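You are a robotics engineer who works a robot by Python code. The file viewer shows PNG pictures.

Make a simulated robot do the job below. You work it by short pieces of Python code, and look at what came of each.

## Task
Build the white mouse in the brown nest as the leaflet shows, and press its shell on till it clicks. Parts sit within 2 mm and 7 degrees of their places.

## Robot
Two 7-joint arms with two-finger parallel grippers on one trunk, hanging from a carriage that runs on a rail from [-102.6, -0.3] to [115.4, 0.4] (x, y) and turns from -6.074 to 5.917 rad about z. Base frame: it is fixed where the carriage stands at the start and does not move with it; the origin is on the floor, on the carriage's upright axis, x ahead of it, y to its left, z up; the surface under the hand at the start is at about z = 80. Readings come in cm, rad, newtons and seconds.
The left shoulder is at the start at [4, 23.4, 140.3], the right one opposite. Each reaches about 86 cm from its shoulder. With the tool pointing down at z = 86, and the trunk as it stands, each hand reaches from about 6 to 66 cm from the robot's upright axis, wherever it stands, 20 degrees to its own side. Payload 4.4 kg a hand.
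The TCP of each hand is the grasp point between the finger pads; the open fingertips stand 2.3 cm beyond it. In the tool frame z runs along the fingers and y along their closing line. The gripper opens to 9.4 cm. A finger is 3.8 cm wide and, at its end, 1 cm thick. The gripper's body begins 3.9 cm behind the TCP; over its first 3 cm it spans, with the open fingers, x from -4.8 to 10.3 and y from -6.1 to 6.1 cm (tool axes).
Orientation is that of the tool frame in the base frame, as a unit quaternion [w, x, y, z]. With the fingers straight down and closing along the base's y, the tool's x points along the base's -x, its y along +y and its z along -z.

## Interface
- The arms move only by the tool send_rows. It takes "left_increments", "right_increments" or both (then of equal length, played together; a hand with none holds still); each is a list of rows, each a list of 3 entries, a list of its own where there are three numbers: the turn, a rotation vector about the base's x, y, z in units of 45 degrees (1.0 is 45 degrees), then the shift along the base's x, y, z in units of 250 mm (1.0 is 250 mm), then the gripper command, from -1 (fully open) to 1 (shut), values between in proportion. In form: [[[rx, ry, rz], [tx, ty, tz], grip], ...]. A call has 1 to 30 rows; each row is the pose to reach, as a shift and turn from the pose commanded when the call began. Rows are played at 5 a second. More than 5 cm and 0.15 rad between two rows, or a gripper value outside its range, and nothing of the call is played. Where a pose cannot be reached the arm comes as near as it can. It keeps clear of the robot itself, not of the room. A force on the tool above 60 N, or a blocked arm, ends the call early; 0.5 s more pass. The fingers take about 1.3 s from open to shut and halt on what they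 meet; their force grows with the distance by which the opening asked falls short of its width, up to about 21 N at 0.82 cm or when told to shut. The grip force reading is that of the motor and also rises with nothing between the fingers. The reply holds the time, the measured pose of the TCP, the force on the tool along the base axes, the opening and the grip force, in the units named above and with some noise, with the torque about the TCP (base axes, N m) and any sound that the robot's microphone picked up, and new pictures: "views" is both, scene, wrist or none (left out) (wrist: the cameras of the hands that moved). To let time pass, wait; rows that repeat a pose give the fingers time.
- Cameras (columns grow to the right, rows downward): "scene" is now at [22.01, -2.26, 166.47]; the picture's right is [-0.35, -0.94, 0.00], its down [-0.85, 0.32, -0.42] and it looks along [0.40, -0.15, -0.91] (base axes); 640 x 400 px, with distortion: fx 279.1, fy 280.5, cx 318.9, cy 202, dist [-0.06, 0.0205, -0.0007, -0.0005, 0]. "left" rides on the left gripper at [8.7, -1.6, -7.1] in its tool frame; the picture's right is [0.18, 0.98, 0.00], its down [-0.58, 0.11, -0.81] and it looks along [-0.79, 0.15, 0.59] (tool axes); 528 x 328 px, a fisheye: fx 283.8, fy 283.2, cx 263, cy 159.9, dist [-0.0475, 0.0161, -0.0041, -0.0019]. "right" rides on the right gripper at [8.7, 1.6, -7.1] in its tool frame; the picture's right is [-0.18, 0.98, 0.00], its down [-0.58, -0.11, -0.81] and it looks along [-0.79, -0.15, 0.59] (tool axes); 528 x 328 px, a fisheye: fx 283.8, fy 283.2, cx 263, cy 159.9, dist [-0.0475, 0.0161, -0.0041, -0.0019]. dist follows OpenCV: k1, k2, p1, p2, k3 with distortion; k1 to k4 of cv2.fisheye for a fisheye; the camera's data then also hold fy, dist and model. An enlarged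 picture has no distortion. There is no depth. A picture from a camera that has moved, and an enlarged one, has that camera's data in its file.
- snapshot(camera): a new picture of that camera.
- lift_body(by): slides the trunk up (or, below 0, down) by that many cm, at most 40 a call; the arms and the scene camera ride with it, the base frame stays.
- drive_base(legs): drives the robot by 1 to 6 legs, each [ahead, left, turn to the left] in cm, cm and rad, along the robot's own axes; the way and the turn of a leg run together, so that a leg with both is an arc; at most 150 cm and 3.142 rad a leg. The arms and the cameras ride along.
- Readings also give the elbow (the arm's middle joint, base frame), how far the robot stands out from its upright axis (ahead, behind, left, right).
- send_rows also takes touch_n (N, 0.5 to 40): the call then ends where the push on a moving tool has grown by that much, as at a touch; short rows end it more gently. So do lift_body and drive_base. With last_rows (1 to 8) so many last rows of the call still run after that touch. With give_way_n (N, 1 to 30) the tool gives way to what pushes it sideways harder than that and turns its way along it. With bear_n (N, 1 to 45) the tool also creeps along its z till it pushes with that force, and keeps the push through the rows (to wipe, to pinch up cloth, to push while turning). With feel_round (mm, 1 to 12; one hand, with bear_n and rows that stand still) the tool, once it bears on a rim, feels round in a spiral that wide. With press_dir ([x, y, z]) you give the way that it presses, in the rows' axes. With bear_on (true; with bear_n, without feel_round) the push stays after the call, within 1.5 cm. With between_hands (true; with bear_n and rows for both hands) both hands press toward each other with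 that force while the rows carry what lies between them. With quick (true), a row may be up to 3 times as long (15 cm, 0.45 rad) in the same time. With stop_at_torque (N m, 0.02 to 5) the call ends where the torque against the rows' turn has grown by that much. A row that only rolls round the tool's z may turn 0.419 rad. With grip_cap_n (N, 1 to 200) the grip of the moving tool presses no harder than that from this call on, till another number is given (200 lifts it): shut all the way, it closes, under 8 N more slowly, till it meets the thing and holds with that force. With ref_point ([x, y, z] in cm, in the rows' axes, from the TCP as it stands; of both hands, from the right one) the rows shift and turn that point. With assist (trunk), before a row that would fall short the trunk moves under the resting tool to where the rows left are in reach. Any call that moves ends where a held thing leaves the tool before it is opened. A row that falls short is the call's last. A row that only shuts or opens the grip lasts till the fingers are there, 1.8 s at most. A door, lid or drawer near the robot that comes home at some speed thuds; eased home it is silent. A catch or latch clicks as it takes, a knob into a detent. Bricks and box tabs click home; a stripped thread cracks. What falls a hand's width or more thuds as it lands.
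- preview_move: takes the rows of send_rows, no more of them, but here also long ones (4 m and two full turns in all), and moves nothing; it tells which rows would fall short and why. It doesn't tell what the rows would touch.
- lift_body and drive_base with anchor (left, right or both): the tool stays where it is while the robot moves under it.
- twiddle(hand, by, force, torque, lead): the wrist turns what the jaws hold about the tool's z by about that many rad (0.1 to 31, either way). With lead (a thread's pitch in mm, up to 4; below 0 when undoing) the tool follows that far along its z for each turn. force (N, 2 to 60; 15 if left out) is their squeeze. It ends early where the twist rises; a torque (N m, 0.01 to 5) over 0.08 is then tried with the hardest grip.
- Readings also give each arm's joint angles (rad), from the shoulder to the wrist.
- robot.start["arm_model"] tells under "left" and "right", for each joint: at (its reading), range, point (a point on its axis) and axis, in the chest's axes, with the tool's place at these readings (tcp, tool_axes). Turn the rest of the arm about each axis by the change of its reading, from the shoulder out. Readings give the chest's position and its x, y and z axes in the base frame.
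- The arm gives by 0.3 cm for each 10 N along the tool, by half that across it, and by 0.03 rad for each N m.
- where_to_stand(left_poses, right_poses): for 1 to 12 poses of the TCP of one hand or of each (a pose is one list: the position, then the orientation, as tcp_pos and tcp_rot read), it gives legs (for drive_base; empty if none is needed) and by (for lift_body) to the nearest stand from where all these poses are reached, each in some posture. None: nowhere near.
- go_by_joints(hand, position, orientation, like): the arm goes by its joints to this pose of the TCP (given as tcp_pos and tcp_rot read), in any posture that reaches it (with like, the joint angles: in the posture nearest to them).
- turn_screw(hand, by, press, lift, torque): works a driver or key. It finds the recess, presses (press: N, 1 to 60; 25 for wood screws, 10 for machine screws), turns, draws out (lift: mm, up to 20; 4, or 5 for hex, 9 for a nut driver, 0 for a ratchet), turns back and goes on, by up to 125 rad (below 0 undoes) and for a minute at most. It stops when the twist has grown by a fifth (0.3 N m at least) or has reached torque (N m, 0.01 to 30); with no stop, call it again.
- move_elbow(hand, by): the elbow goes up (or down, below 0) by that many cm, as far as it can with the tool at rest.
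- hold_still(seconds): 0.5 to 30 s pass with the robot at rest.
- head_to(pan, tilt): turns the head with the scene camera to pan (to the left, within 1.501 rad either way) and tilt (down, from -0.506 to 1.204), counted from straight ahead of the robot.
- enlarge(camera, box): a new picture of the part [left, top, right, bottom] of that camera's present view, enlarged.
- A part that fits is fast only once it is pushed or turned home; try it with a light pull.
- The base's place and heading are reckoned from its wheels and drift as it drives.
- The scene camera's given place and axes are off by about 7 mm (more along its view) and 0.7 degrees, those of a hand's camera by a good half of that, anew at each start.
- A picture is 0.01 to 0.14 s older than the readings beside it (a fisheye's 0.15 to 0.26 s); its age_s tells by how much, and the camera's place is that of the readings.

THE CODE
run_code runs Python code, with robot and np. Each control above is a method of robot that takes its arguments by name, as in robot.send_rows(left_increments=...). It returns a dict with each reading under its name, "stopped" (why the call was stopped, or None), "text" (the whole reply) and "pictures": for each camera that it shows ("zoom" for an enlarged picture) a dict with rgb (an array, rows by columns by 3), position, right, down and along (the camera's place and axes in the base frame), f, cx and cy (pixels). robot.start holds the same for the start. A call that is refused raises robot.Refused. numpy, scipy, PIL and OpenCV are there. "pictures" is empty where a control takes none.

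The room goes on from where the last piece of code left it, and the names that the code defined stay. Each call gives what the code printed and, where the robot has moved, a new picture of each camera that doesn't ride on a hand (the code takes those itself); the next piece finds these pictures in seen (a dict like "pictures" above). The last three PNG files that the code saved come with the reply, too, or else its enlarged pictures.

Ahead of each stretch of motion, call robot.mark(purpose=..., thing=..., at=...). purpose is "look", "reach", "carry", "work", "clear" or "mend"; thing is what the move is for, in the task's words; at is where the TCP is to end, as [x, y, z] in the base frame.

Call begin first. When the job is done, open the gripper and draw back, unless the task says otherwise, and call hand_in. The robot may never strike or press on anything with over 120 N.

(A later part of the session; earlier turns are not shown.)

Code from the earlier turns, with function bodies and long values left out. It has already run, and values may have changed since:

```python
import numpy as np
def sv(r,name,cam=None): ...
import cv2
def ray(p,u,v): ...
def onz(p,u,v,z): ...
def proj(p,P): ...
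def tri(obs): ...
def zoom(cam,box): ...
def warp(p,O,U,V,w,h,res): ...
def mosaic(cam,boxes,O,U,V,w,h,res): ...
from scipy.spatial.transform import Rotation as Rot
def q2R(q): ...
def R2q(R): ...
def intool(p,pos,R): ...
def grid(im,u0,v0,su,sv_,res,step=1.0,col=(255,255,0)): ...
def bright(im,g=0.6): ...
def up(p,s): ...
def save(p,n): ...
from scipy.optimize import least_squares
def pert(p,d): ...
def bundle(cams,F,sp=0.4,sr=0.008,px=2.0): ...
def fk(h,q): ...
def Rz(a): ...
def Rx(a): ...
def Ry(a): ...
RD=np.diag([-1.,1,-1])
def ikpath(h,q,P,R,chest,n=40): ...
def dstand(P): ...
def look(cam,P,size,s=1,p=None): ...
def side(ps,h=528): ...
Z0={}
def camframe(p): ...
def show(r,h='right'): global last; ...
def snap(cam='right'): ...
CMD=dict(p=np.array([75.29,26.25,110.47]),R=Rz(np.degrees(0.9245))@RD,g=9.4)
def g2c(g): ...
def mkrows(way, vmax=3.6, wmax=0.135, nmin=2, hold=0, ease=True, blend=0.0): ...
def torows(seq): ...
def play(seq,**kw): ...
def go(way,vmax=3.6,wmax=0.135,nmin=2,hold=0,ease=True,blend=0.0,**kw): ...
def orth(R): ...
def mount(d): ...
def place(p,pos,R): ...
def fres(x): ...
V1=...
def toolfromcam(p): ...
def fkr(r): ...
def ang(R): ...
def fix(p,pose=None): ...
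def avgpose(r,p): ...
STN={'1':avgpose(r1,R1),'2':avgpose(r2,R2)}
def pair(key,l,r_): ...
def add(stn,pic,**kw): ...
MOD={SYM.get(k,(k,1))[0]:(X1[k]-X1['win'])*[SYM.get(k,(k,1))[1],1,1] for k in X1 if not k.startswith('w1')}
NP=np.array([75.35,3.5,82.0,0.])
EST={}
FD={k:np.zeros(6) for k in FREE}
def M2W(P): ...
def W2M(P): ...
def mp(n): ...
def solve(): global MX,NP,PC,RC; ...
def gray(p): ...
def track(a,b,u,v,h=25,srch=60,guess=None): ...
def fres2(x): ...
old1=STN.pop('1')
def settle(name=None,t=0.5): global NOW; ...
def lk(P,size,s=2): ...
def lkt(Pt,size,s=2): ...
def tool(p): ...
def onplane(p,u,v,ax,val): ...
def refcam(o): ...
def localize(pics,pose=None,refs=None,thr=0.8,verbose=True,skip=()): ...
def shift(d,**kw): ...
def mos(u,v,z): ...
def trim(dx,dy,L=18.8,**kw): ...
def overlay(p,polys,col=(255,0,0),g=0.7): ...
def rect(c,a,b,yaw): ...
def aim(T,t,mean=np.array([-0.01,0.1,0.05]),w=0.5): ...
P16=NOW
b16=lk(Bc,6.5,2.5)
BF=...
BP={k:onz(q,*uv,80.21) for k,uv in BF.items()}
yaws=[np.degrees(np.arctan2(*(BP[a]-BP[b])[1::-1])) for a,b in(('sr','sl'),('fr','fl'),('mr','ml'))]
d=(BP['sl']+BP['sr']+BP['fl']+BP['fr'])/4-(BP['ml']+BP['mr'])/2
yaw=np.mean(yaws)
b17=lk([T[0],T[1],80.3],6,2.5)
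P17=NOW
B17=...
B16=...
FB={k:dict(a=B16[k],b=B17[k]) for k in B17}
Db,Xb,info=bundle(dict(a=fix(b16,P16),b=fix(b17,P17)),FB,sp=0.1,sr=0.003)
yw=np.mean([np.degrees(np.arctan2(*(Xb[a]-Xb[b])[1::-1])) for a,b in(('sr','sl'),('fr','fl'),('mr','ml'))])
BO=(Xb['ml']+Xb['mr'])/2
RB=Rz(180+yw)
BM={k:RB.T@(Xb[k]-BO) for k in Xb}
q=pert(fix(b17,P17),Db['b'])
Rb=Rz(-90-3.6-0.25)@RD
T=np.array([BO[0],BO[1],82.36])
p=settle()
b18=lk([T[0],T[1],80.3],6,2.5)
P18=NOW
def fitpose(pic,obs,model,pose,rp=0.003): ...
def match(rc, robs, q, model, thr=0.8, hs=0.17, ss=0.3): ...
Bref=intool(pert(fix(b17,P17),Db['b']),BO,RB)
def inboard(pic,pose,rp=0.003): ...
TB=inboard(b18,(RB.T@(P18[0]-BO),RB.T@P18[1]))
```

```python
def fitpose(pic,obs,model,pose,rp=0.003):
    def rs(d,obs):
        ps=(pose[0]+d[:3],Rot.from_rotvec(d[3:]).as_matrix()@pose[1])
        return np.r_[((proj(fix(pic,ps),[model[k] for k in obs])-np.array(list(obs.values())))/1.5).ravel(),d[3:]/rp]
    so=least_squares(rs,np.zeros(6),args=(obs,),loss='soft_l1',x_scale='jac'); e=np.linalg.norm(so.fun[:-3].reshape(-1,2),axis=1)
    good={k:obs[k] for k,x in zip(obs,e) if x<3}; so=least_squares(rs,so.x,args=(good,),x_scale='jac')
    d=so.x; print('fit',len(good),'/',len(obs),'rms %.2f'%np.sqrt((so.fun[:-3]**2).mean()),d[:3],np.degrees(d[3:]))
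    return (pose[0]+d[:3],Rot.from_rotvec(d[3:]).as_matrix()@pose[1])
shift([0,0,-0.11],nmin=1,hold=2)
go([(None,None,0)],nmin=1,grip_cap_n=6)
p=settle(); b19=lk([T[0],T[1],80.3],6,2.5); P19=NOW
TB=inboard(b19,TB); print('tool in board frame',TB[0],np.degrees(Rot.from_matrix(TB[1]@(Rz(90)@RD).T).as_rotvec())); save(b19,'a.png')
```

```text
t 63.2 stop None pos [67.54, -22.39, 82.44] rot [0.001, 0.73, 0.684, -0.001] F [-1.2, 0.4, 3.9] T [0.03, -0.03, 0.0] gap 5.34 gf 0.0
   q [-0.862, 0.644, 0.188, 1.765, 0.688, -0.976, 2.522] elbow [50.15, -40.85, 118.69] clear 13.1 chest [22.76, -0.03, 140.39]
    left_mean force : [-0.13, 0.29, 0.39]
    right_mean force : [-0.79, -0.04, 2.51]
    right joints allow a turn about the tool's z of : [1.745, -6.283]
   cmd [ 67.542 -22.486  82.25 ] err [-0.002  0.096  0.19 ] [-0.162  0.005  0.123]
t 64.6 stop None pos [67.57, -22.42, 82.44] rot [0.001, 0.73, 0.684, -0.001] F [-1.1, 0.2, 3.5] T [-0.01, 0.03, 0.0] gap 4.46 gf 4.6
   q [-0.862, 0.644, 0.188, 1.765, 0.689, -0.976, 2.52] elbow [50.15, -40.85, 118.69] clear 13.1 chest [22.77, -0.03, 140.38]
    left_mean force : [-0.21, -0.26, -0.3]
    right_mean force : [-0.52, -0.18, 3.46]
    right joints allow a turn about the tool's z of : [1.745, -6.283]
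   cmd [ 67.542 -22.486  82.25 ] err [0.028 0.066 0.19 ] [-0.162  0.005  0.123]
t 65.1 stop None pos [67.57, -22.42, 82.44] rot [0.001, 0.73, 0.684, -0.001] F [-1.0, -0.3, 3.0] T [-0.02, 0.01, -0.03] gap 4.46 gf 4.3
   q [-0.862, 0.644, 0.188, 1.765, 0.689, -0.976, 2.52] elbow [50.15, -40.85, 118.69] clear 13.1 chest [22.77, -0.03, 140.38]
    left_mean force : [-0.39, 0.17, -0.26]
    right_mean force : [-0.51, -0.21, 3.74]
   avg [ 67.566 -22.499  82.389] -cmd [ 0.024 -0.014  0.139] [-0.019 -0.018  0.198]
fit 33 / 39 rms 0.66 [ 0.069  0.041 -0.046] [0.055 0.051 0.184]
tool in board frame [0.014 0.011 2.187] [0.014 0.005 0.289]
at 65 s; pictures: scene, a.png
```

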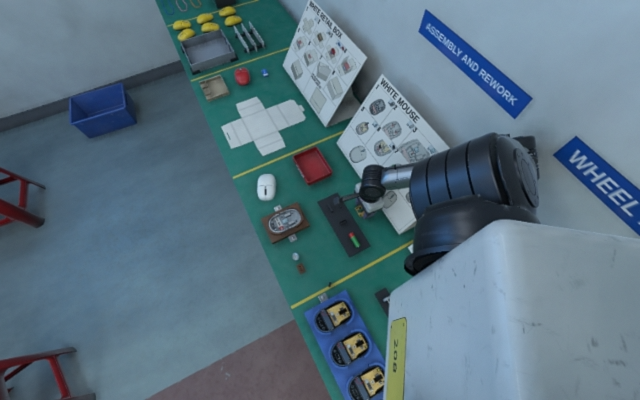

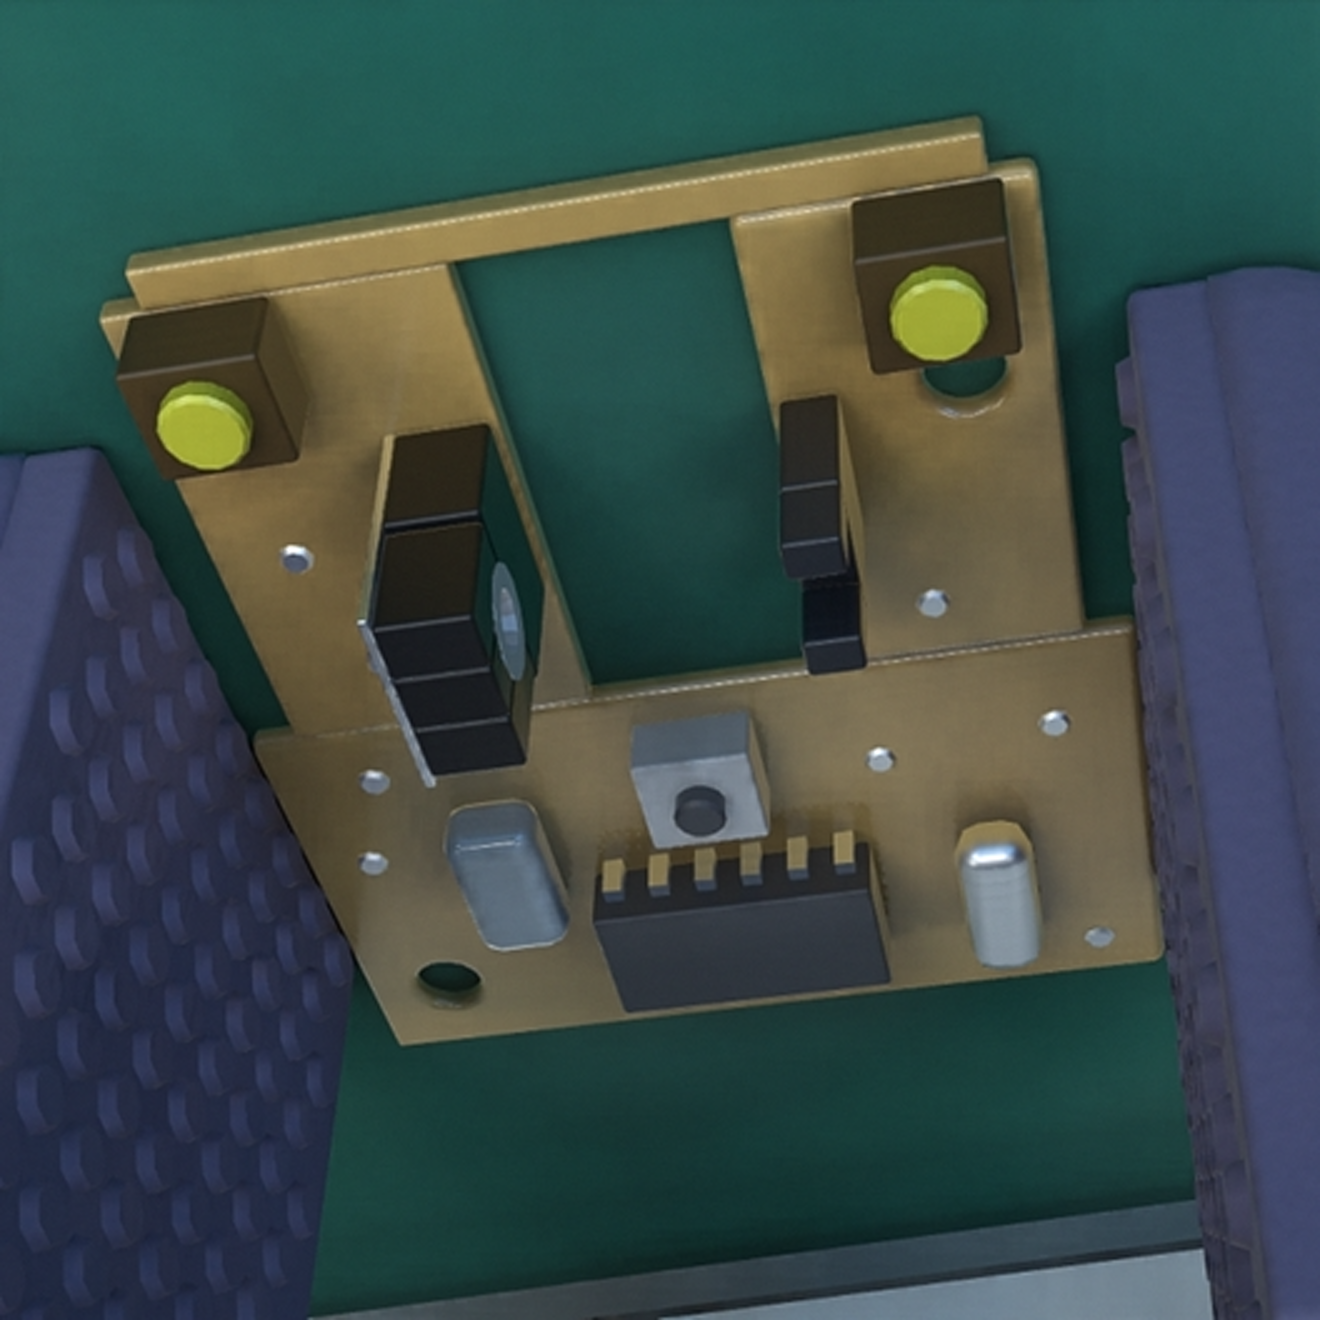

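```python
T=M2W([0,-1.68-0.08,4.3]); RN=Rz(90+NP[3]+0.05)@RD; A=np.array([CMD['p'][0],CMD['p'][1],87.8]); Bq=np.array([T[0],T[1],87.8])
robot.mark(purpose='carry',thing='board',at=[T[0],T[1],85.05])
go([(A,None,None),((A+Bq)/2,Rz(-2)@RD,None),(Bq,RN,None),(T,None,None)],vmax=2.5,wmax=0.145,blend=0.7)
settle(); n20=lk(M2W([0,-2,0.5]),9,2.5); b20=lkt([0,0,2.2],6,2.5); save(n20,'a.png')
TB=inboard(b20,TB); print('tool in board frame',TB[0],np.degrees(Rot.from_matrix(TB[1]@(Rz(90)@RD).T).as_rotvec()))
t,R=localize([n20],refs=['13'])
def B2M(P,t,R): return W2M(t+R@(TB[1].T@(np.array(P)-TB[0])))
print(B2M([-1.6,-1.62,-0.12],t,R),B2M([1.78,2.03,-0.12],t,R),B2M([0,0,0],t,R))
```

```text
PREVIEW right hand would fall short: row 26, 27, 28 (row 26: the arm would meet the robot's body; short by 0.3 cm and 1.815 rad; another posture of the arm reaches the last pose; with assist the robot looks for a place from which the rows are in reach)
t 65.6 stop None pos [67.57, -22.42, 82.44] rot [0.001, 0.73, 0.684, -0.001] F [-0.6, -0.3, 4.1] T [0.0, 0.03, -0.01] gap 4.46 gf 4.1
   q [-0.862, 0.644, 0.188, 1.765, 0.689, -0.976, 2.52] elbow [50.15, -40.85, 118.69] clear 13.1 chest [22.77, -0.03, 140.38]
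    left_mean force : [0.15, 0.35, -0.25]
    right_mean force : [-0.88, 0.75, 3.61]
   avg [ 67.566 -22.499  82.389] -cmd [ 0.024 -0.014  0.139] [-0.019 -0.018  0.198]
fit 33 / 38 rms 0.66 [ 0.002  0.002 -0.004] [-0.013  0.017 -0.018]
tool in board frame [0.016 0.013 2.184] [0.001 0.022 0.272]
Traceback (most recent call last):
  File "code51", line 7, in <module>
    t,R=localize([n20],refs=['13'])
        ~~~~~~~~^^^^^^^^^^^^^^^^^^^
  File "code28", line 23, in localize
    so=least_squares(rs,np.zeros(6),args=(M,),loss='soft_l1',x_scale='jac'); so=least_squares(rs,so.x,args=(M,),loss='cauchy',x_scale='jac')
  File "code28", line 22, in rs
    return np.r_[np.concatenate([(proj(fix(pic,ps),X)[0]-uv)/sc/0.012 for pic,n,s_,X,uv,sc in M]),d[:3]/0.2,d[3:]/0.002]
                 ~~~~~~~~~~~~~~^^^^^^^^^^^^^^^^^^^^^^^^^^^^^^^^^^^^^^^^^^^^^^^^^^^^^^^^^^^^^^^^^^
ValueError: need at least one array to concatenate
at 66 s; pictures: scene, a.png
```

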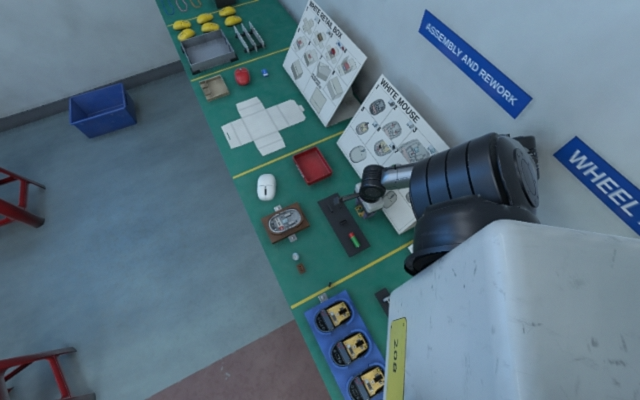

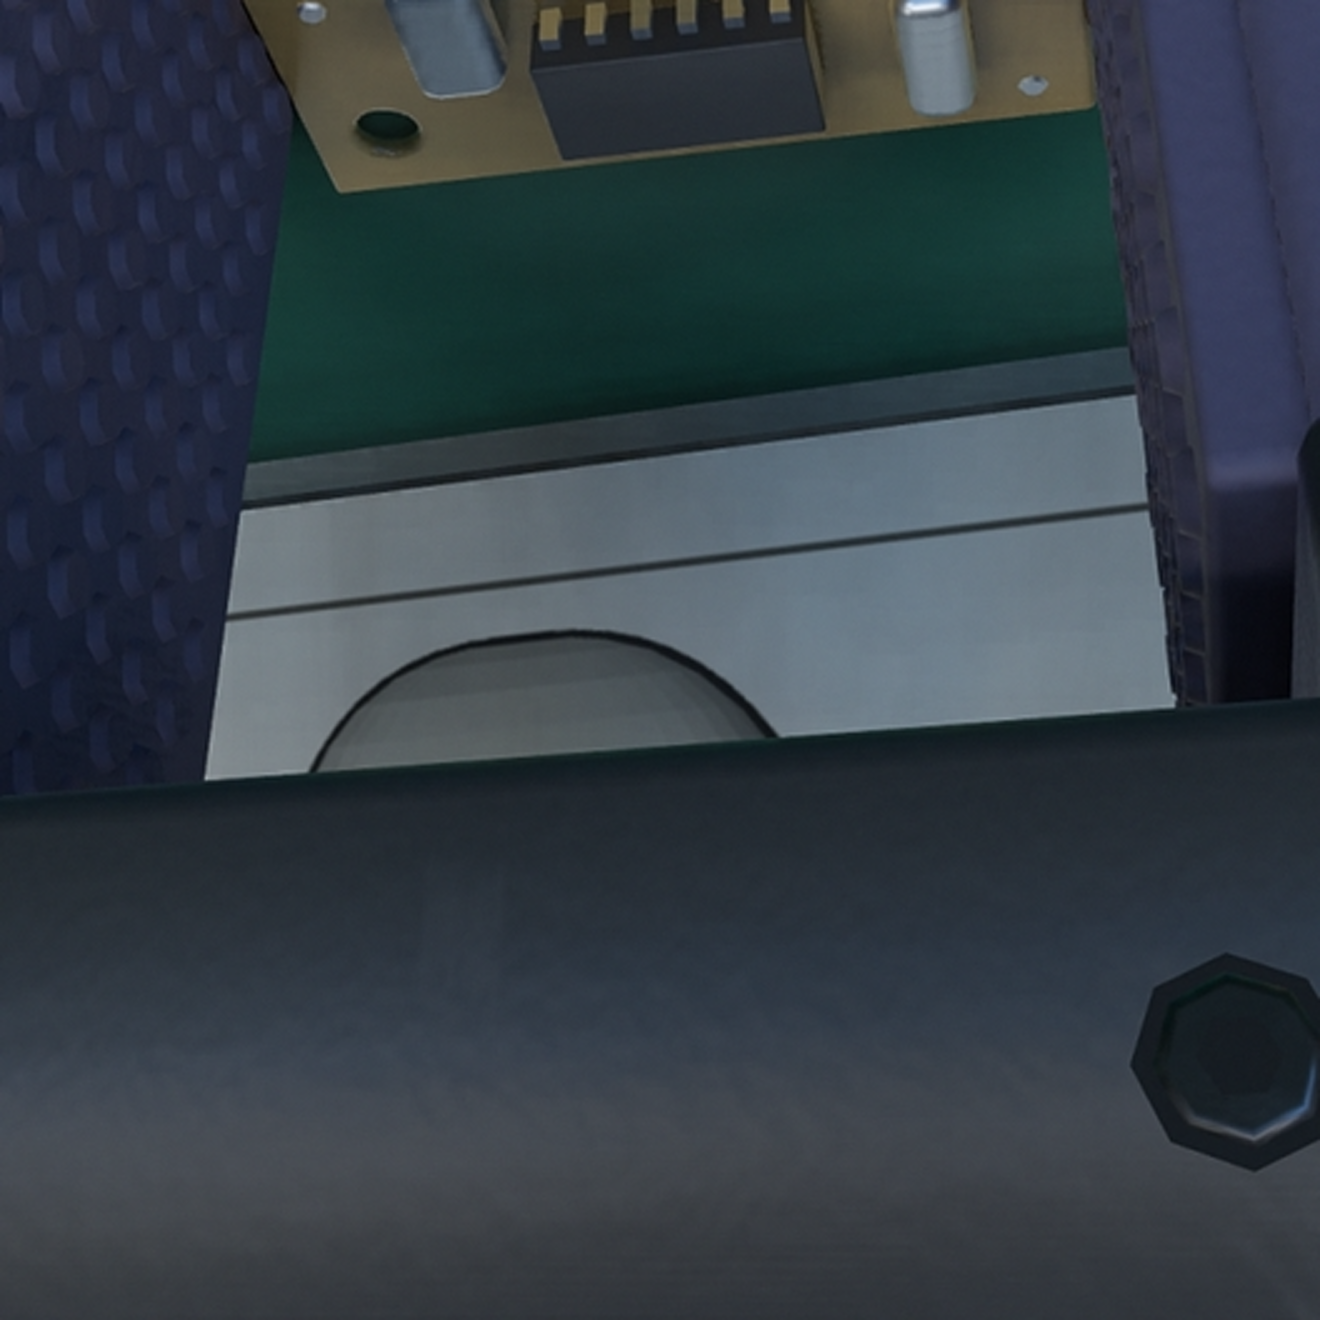

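```python
def torows(seq):
    rows=[]; prev=np.zeros(3)
    for p,R,g in seq:
        v=Rot.from_matrix(R@CMD['R'].T).as_rotvec(); n=np.linalg.norm(v)
        if n>1e-6:
            w=v*(1-2*np.pi/n)
            if np.linalg.norm(w-prev)<np.linalg.norm(v-prev): v=w
        prev=v; rows.append([(v/(np.pi/4)).tolist(),((p-CMD['p'])/25).tolist(),g2c(g)])
    return rows
_play=play
def play(seq,**kw):
    r=_play(seq,**kw)
    if r is None: raise RuntimeError('preview failed')
    return r
go([(A,None,None),((A+Bq)/2,Rz(-2)@RD,None),(Bq,RN,None),(T,None,None)],vmax=2.5,wmax=0.145,blend=0.7)
settle(); n20=lk(M2W([0,-2,0.5]),9,2.5); b20=lkt([0,0,2.2],6,2.5); save(n20,'a.png')
TB=inboard(b20,TB); print('tool in board frame',TB[0],np.degrees(Rot.from_matrix(TB[1]@(Rz(90)@RD).T).as_rotvec()))
t,R=localize([n20],refs=['13'])
def B2M(P,t,R): return W2M(t+R@(TB[1].T@(np.array(P)-TB[0])))
print(B2M([-1.6,-1.62,-0.12],t,R),B2M([1.78,2.03,-0.12],t,R),B2M([0,0,0],t,R))
```

```text
t 71.7 stop None pos [75.37, 2.18, 85.98] rot [0.002, 0.707, -0.707, 0.002] F [-0.6, 0.5, 0.7] T [-0.02, 0.0, 0.02] gap 4.46 gf 4.0
   q [0.077, 0.997, -0.745, 1.7, 0.834, -1.121, -0.091] elbow [70.73, -25.7, 118.18] clear 22.0 chest [22.73, 0.06, 140.32]
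    right joints allow a turn about the tool's z of : [4.363, -3.142]
   cmd [75.451  1.982 86.079] err [-0.081  0.198 -0.099] [-0.324 -0.001 -0.251]
t 72.2 stop None pos [75.34, 2.17, 85.93] rot [0.002, 0.707, -0.707, 0.002] F [0.3, 0.5, 0.1] T [-0.03, 0.0, -0.01] gap 4.46 gf 4.3
   q [0.077, 0.997, -0.747, 1.698, 0.833, -1.121, -0.091] elbow [70.73, -25.7, 118.18] clear 22.0 chest [22.73, 0.06, 140.32]
    left_mean force : [-0.13, -0.14, 0.19]
    right_mean force : [0.45, -0.06, -0.24]
   avg [75.333  2.053 86.014] -cmd [-0.118  0.072 -0.065] [-0.311 -0.103 -0.24 ]
fit 16 / 24 rms 0.98 [ 0.003  0.014 -0.006] [0.021 0.001 0.086]
tool in board frame [0.02  0.027 2.178] [0.022 0.024 0.358]
loc 7 / 7 ['nv1L', 'nv1R', 'nv2R', 'nv3R', 'nv2L', 'nv3L', 'nwFRtop'] rms 0.40 d [ 0.115  0.079 -0.016] [-0.005  0.042 -0.031] M [-0.002 -1.61   4.22 ] ang [-0.316 -0.061 -0.271]
[-1.635 -3.254  1.929] [1.781 0.362 1.913] [-0.019 -1.65   2.042]
at 72 s; pictures: scene, a.png
```

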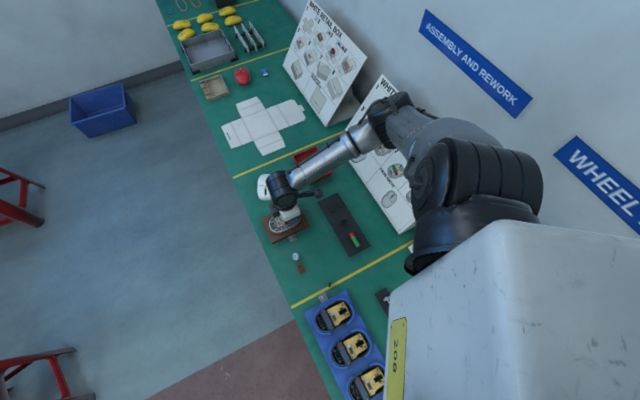

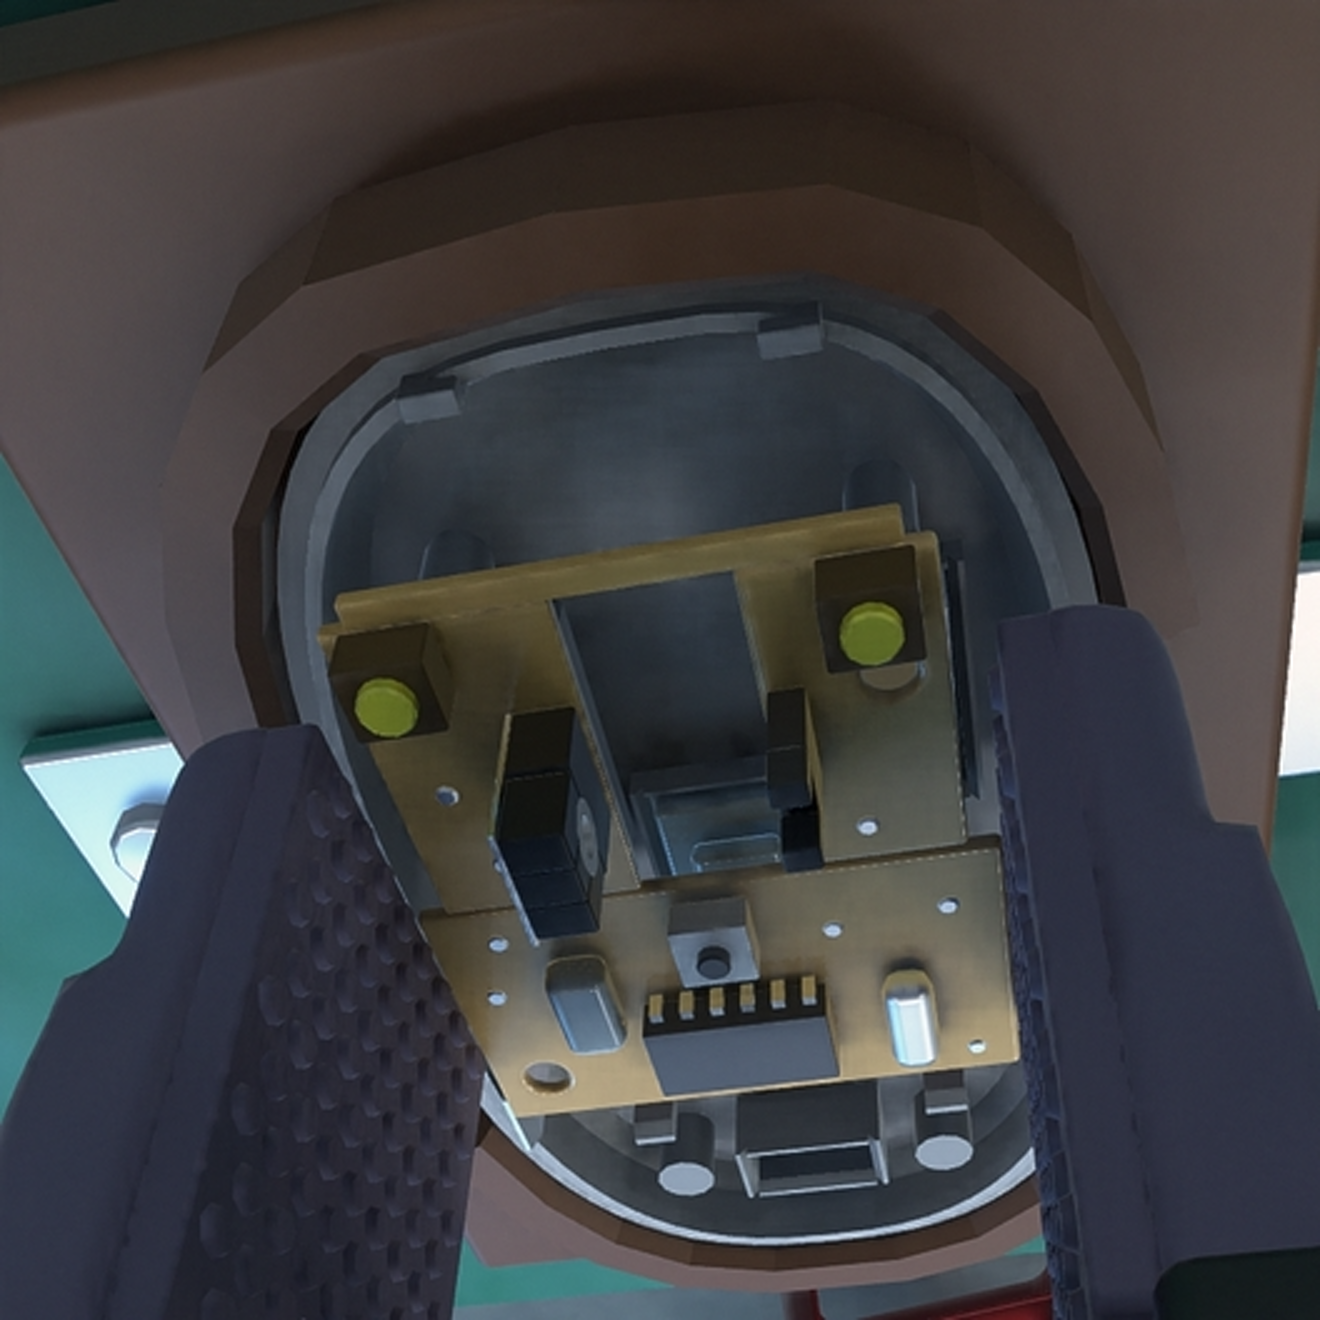

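```python
STN['20']=NOW; EST['20']=(t,R)
add('20',n20,bpostL=(686,1179),bpostR=(943,1152),dFL=(737,1155),dFR=(883,1139),dRL=(749,1197),dRR=(888,1182),nv1L=(552,213),nv1R=(827,184),nv2R=(982,229),nv3R=(1088,321),nv2L=(300,286),nv3L=(203,373),ctL_r=(527,1148))
solve(); t,R=EST['20']
for k in ('postF','postR','pinFR','pinRL','dF','dR','bpost','ctf','ctr'): print(k,MOD[k])
print(B2M([-1.6,-1.62,-0.12],t,R),B2M([1.78,2.03,-0.12],t,R),B2M([0,0,0],t,R))
mid=(B2M([-1.6,-1.62,-0.12],t,R)+B2M([1.78,2.03,-0.12],t,R))/2; want=np.array([0.095,-1.465,0.99])
go([(aim(t+(M2W(want)-M2W(mid)),t,mean=np.array([-0.01,0.11,0.0])),Rz(0.4)@CMD['R'],None)],vmax=0.5)
settle(); n21=lk(M2W([0,-2,0.5]),9,2.5); b21=lkt([0,0,2.2],6,2.5); save(bright(b21['rgb'],0.8),'a.png')
t,R=localize([n21],refs=['20']); print(B2M([-1.6,-1.62,-0.12],t,R),B2M([1.78,2.03,-0.12],t,R))
```

```text
S rms 2.0 [('pinFR', [-7.0, -2.0]), ('aFR', [2.0, 6.0])]
R rms 1.7 [('lFL', [-5.0, 3.0]), ('bFR', [1.0, 6.0])]
L rms 2.3 [('lFL', [7.0, -0.0]), ('aFR', [-3.0, -7.0])]
1 rms 1.1 []
2b rms 1.3 []
S1 rms 1.5 [('bFR', [3.0, 5.0])]
3 rms 1.8 [('shFR', [-0.0, 5.0]), ('bFR', [-6.0, 1.0])]
3 rms 2.0 []
7 rms 1.3 []
13 rms 1.7 [('aFR', [-8.0, -1.0])]
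20 rms 1.3 [('dFR', [-5.0, 0.0])]
2b [68.712 -0.892 84.563] [ 0.01  -0.001 -0.049] [-0.027  0.042  0.072]
3 [73.808  1.672 85.839] [-0.044 -0.049 -0.047] [-0.013  0.013 -0.004]
7 [76.985  1.918 85.798] [-0.085 -0.034  0.025] [ 0.053  0.02  -0.011]
13 [75.378  2.856 85.807] [0.048 0.051 0.066] [-0.006 -0.001 -0.03 ]
20 [75.393  2.083 86.019] [0.06  0.029 0.005] [ 0.001 -0.015 -0.008]
NP [75.391  3.686 81.78   0.193] mount [-0.302  0.335  0.524] [ 0.095  0.026 -0.446]
postF [ 1.599 -3.28   0.585]
postR [1.804 0.389 0.604]
pinFR [-1.605 -3.294  1.062]
pinRL [1.782 0.342 1.099]
dF [0.751 3.529 0.768]
dR [0.75  4.297 0.789]
bpost [1.405 4.    0.67 ]
ctf [2.682 1.695 1.209]
ctr [2.681 2.494 1.209]
[-1.633 -3.248  1.947] [1.781 0.369 1.934] [-0.018 -1.643  2.062]
t 73.2 stop None pos [75.45, 2.01, 85.09] rot [0.0, 0.711, -0.704, 0.002] F [0.2, -0.7, -0.1] T [0.03, -0.02, 0.0] gap 4.46 gf 4.3
   q [0.077, 0.983, -0.754, 1.67, 0.827, -1.103, -0.11] elbow [70.61, -25.76, 117.76] clear 21.7 chest [22.73, 0.06, 140.32]
    right joints allow a turn about the tool's z of : [4.363, -3.142]
   cmd [75.448  1.952 85.099] err [ 0.002  0.058 -0.009] [-0.161 -0.163 -0.084]
t 73.7 stop None pos [75.44, 2.03, 85.11] rot [0.0, 0.711, -0.704, 0.002] F [0.7, 0.0, -0.7] T [0.02, -0.02, 0.01] gap 4.46 gf 4.7
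   q [0.077, 0.983, -0.754, 1.67, 0.827, -1.103, -0.11] elbow [70.61, -25.76, 117.76] clear 21.7 chest [22.73, 0.06, 140.32]
    left_mean force : [0.17, -0.38, 0.38]
    right_mean force : [0.17, -0.18, -0.34]
   avg [75.397  1.956 85.167] -cmd [-0.051  0.004  0.068] [-0.212 -0.121 -0.136]
loc 12 / 13 ['bpostL', 'bpostR', 'dFL', 'dFR', 'dRL', 'dRR', 'nv1L', 'nv1R', 'nv2R', 'nv3R', 'nv2L', 'nv3L'] rms 0.38 d [ 0.021 -0.    -0.089] [-0.021  0.011 -0.006] M [ 0.021 -1.731  3.298] ang [-0.232 -0.109 -0.142]
[-1.594 -3.387  1.004] [1.788 0.26  0.995]
at 74 s; pictures: scene, a.png
```

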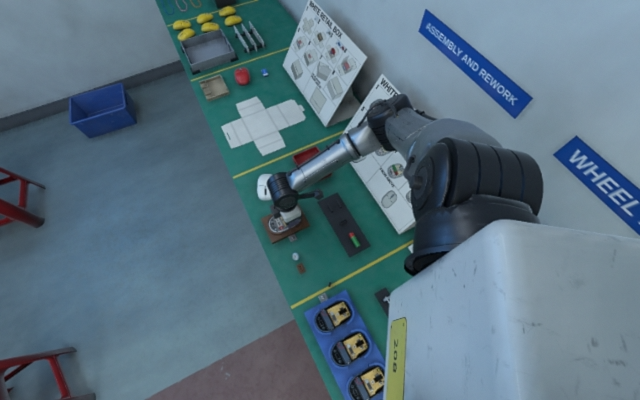

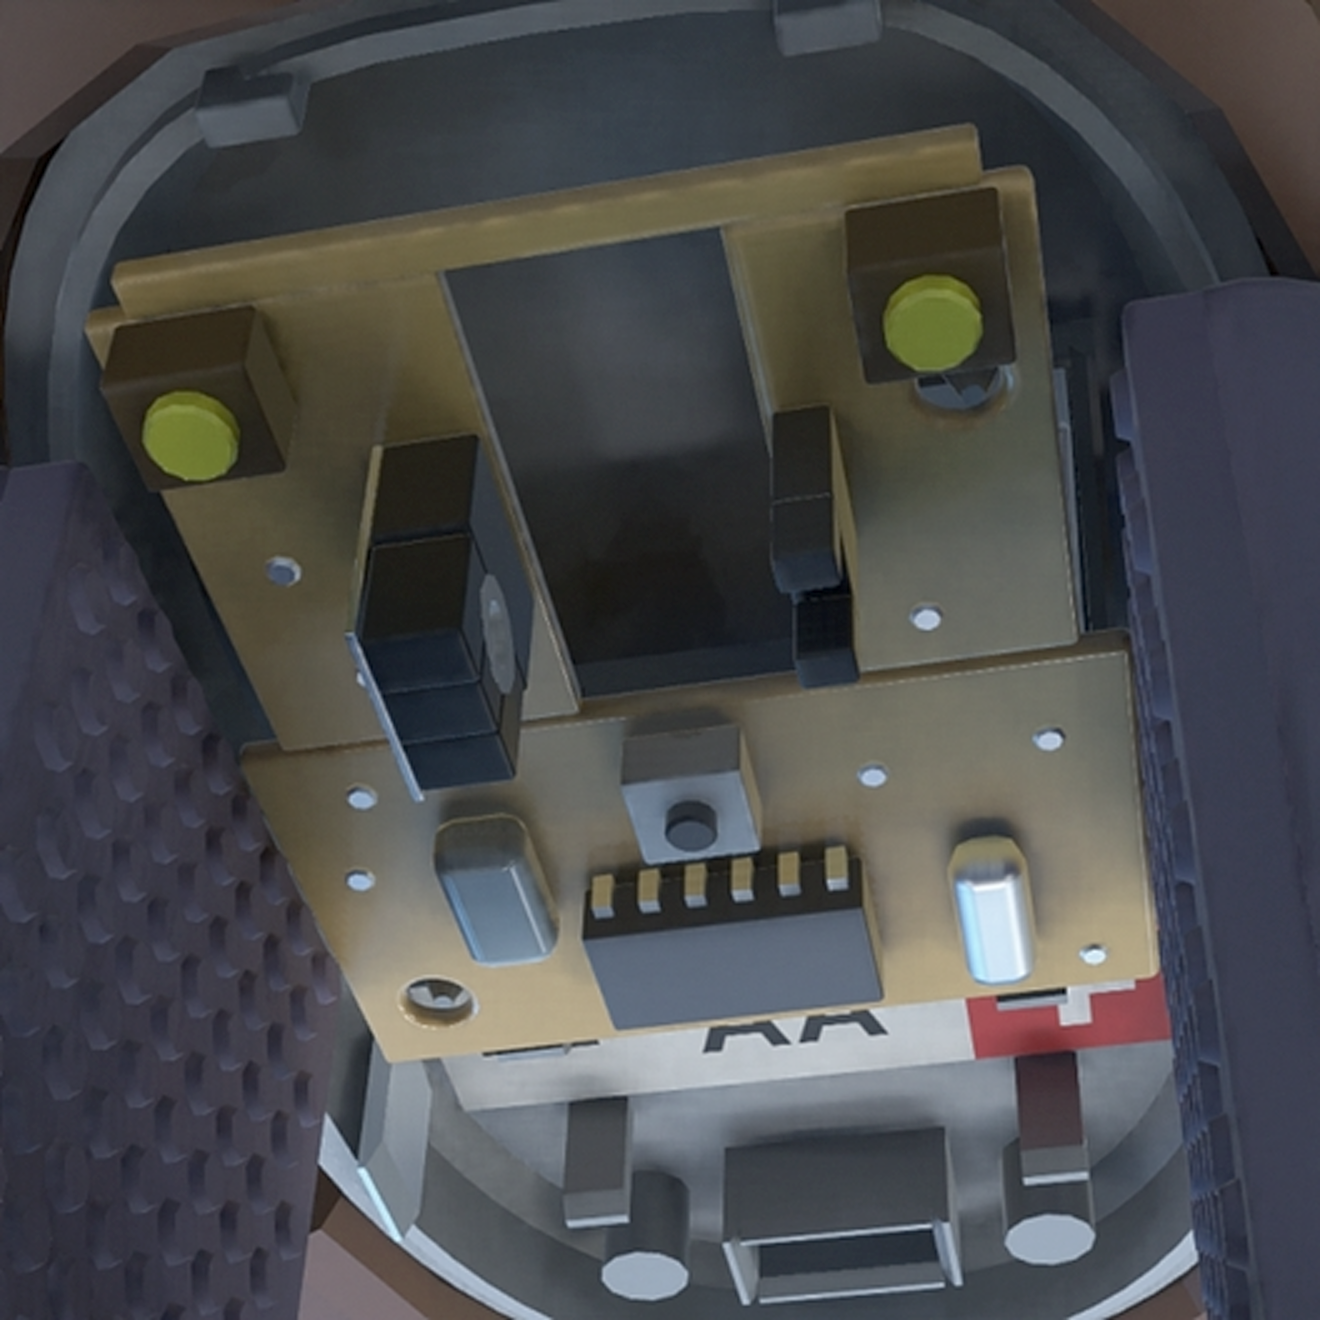

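```python
robot.mark(purpose='clear',thing='board',at=list(CMD['p']+[0,0,3]))
go([(None,None,4.9)],nmin=1,hold=1)
shift([0,0,3],vmax=1.5)
settle(); n22=lk(M2W([0,-2,0.5]),9,2.5); b22=lk(M2W([0,-1.7,0.7]),6,2.5); save(n22,'a.png')
P22=localize([n22],refs=['20']); t,R=P22
O=M2W([0,-1.68,0.72]); Rm=Rz(NP[3]); TB=inboard(b22,(Rm.T@(t-O),Rm.T@R),rp=0.05)
for P in([0,0,0],[-1.6,-1.62,0],[1.78,2.03,0],[1.6,-1.62,0],[-1.78,2.03,0]): print(B2M(P,t,R))
V22={'wheel':lk([63.4,5.8,80.9],4)}; save(V22['wheel'],'b.png')
```

```text
t 74.7 stop None pos [75.44, 2.03, 85.11] rot [0.0, 0.711, -0.704, 0.002] F [-0.2, -0.1, -0.6] T [-0.02, -0.03, -0.04] gap 4.85 gf 0.1
   q [0.077, 0.983, -0.754, 1.67, 0.827, -1.103, -0.11] elbow [70.61, -25.76, 117.76] clear 21.7 chest [22.73, 0.06, 140.32]
    left_mean force : [0.17, 0.22, 0.05]
    right_mean force : [0.04, -0.05, -0.23]
    right joints allow a turn about the tool's z of : [4.363, -3.142]
   cmd [75.448  1.952 85.099] err [-0.008  0.078  0.011] [-0.161 -0.163 -0.084]
t 75.8 stop None pos [75.6, 2.07, 88.0] rot [0.0, 0.711, -0.704, 0.003] F [0.4, 0.2, 0.4] T [-0.01, 0.02, 0.02] gap 4.85 gf 0.0
   q [0.075, 1.035, -0.733, 1.758, 0.853, -1.147, -0.077] elbow [70.98, -26.43, 119.45] clear 22.1 chest [22.74, 0.05, 140.32]
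    right joints allow a turn about the tool's z of : [4.363, -3.142]
   cmd [75.448  1.952 88.099] err [ 0.152  0.118 -0.099] [-0.242 -0.244 -0.084]
t 76.3 stop None pos [75.56, 2.07, 87.95] rot [0.0, 0.711, -0.704, 0.002] F [0.4, -0.2, 0.5] T [-0.01, -0.02, 0.04] gap 4.85 gf 0.1
   q [0.075, 1.035, -0.733, 1.758, 0.853, -1.147, -0.079] elbow [70.98, -26.43, 119.45] clear 22.1 chest [22.73, 0.06, 140.32]
    left_mean force : [-0.16, 0.53, 0.3]
    right_mean force : [0.06, -0.03, 0.17]
   avg [75.467  2.009 88.034] -cmd [ 0.018  0.057 -0.065] [-0.189 -0.114 -0.087]
loc 11 / 12 ['bpostL', 'bpostR', 'dFL', 'dFR', 'dRL', 'dRR', 'nv1L', 'nv1R', 'nv2R', 'nv3R', 'nv2L'] rms 0.34 d [ 0.029 -0.001  0.002] [-0.08   0.004 -0.075] M [ 0.099 -1.678  6.255] ang [-0.269 -0.11  -0.161]
fit 17 / 27 rms 1.05 [ 0.01  -0.028 -0.057] [0.231 0.126 0.727]
[ 0.003 -1.673  0.777]
[-1.618 -3.272  0.78 ]
[1.808 0.334 0.772]
[ 1.582 -3.313  0.787]
[-1.751  0.38   0.765]
at 76 s; pictures: scene, a.png, b.png
```

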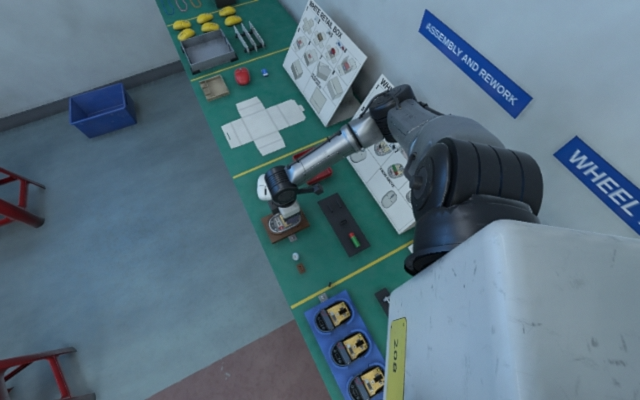

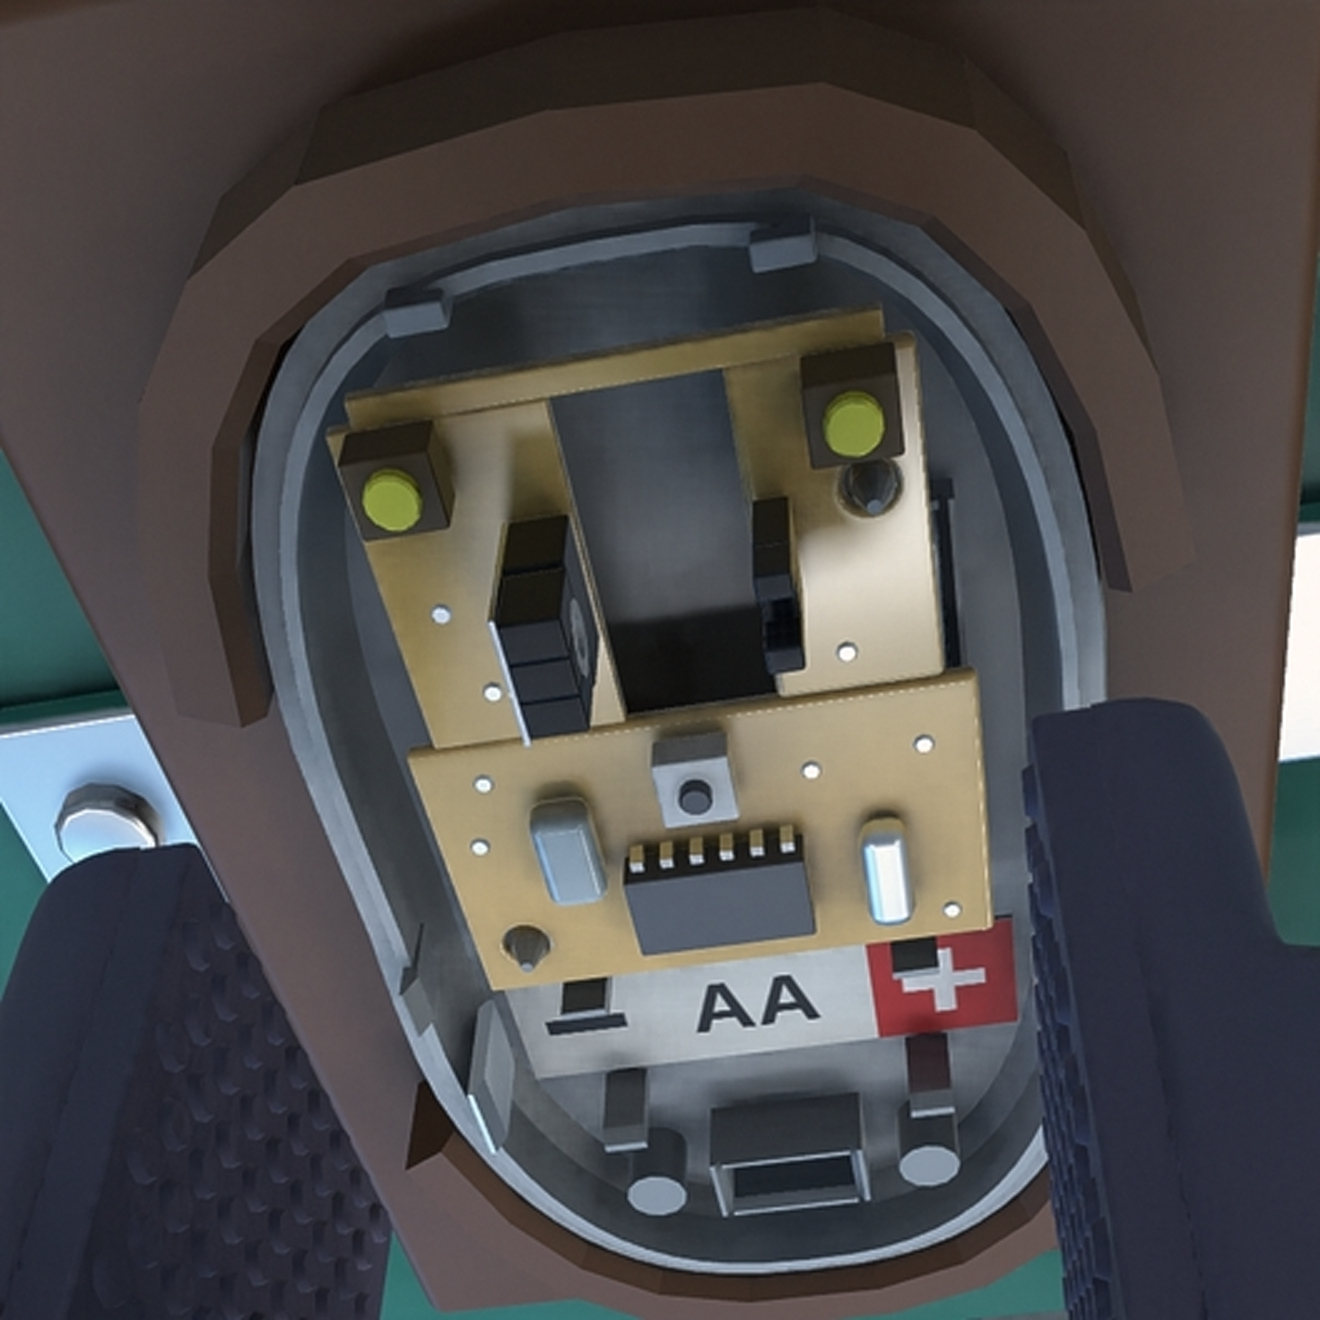

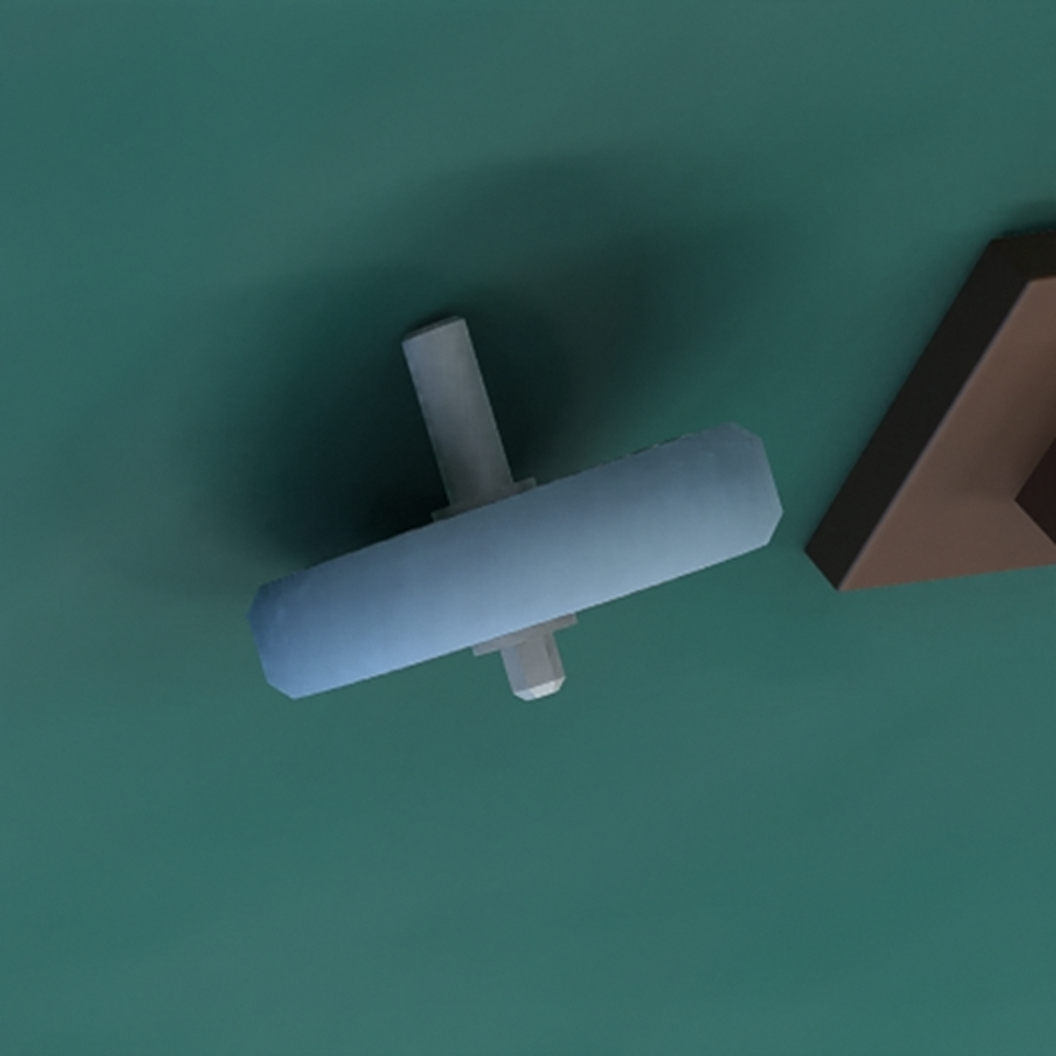

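```python
BPOSE=(t+R@(TB[1].T@(-TB[0])),R@TB[1].T)
wq=fix(V22['wheel'],P22); w1=pert(fix(V1['wheel'],old1),FD['1'])
wR=pert(fix(Z0['wheel'][0]),FD['R']); wL=pert(Z0['wheel'][1],FD['L'])
print(tri([(wq,433,330),(wR,161,294)])); print(tri([(wq,541,695),(wR,319,285),(wL,818-528,121)]))
El=tri([(wq,433,330),(wR,161,294)])[0]; Es=tri([(wq,541,695),(wR,319,285),(wL,818-528,121)])[0]
ax=(Es-El)/np.linalg.norm(Es-El); print(ax,np.linalg.norm(Es-El))
c0=(El+Es)/2; n=ray(wq,515,561)
def onp(u,v):
    d=ray(wq,u,v); return wq['position']+d*((c0-wq['position'])@n)/(d@n)
C=(onp(257,647)+onp(773,476))/2; a=onp(541,695)-onp(433,330); a/=np.linalg.norm(a); b=np.cross(n,a); print(C,a)
for k,uv in dict(long=(433,330),l1=(401,342),l2=(466,318),short=(541,695),s1=(513,693),s2=(566,677),rimL=(257,647),rimR=(773,476),f1=(262,585),f2=(733,422),f3=(294,699),f4=(769,543),c1=(247,612),c2=(267,682),h1=(473,657),h2=(577,622),h3=(431,512),h4=(534,477)).items():
    P=onp(*uv)-C; print(k,round(P@a,3),round(P@b,3))
S4=snap('scene'); ws=look('scene',[63.6,5.5,80.8],3,2); save(ws,'a.png'); save(V1['wheel'],'b.png')
for k in('ehole','eTFi','eTRi','fFi','f1i','f2i','fSi','yl','yr','cb'): print(k,W2M(BPOSE[0]+BPOSE[1]@BM[k]))
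```

```text
(array([63.842,  4.401, 80.294]), [0.17, 0.17])
(array([63.272,  5.963, 81.539]), [0.16, 0.25, 0.18])
[-0.275  0.752  0.599] 2.0775723169940896
[63.47   5.476 81.243] [-0.216  0.644  0.734]
long -1.317 0.003
l1 -1.318 0.146
l2 -1.314 -0.142
short 0.728 0.003
s1 0.672 0.114
s2 0.675 -0.118
rimL -0.005 1.136
rimR 0.005 -1.136
f1 -0.326 1.033
f2 -0.324 -1.047
f3 0.337 1.043
f4 0.327 -1.05
c1 -0.21 1.134
c2 0.199 1.139
h1 0.42 0.234
h2 0.412 -0.227
h3 -0.399 0.229
h4 -0.395 -0.226
ehole [ 0.487 -2.956  1.558]
eTFi [ 0.484 -3.398  2.019]
eTRi [ 0.495 -2.527  2.019]
fFi [-0.8   -3.321  1.75 ]
f1i [-0.801 -3.149  1.776]
f2i [-0.787 -2.759  1.728]
fSi [-0.791 -3.325  1.395]
yl [ 1.529 -3.999  1.343]
yr [-1.551 -3.972  1.306]
cb [ 0.006 -1.214  1.211]
at 76 s; pictures: a.png, b.png
```

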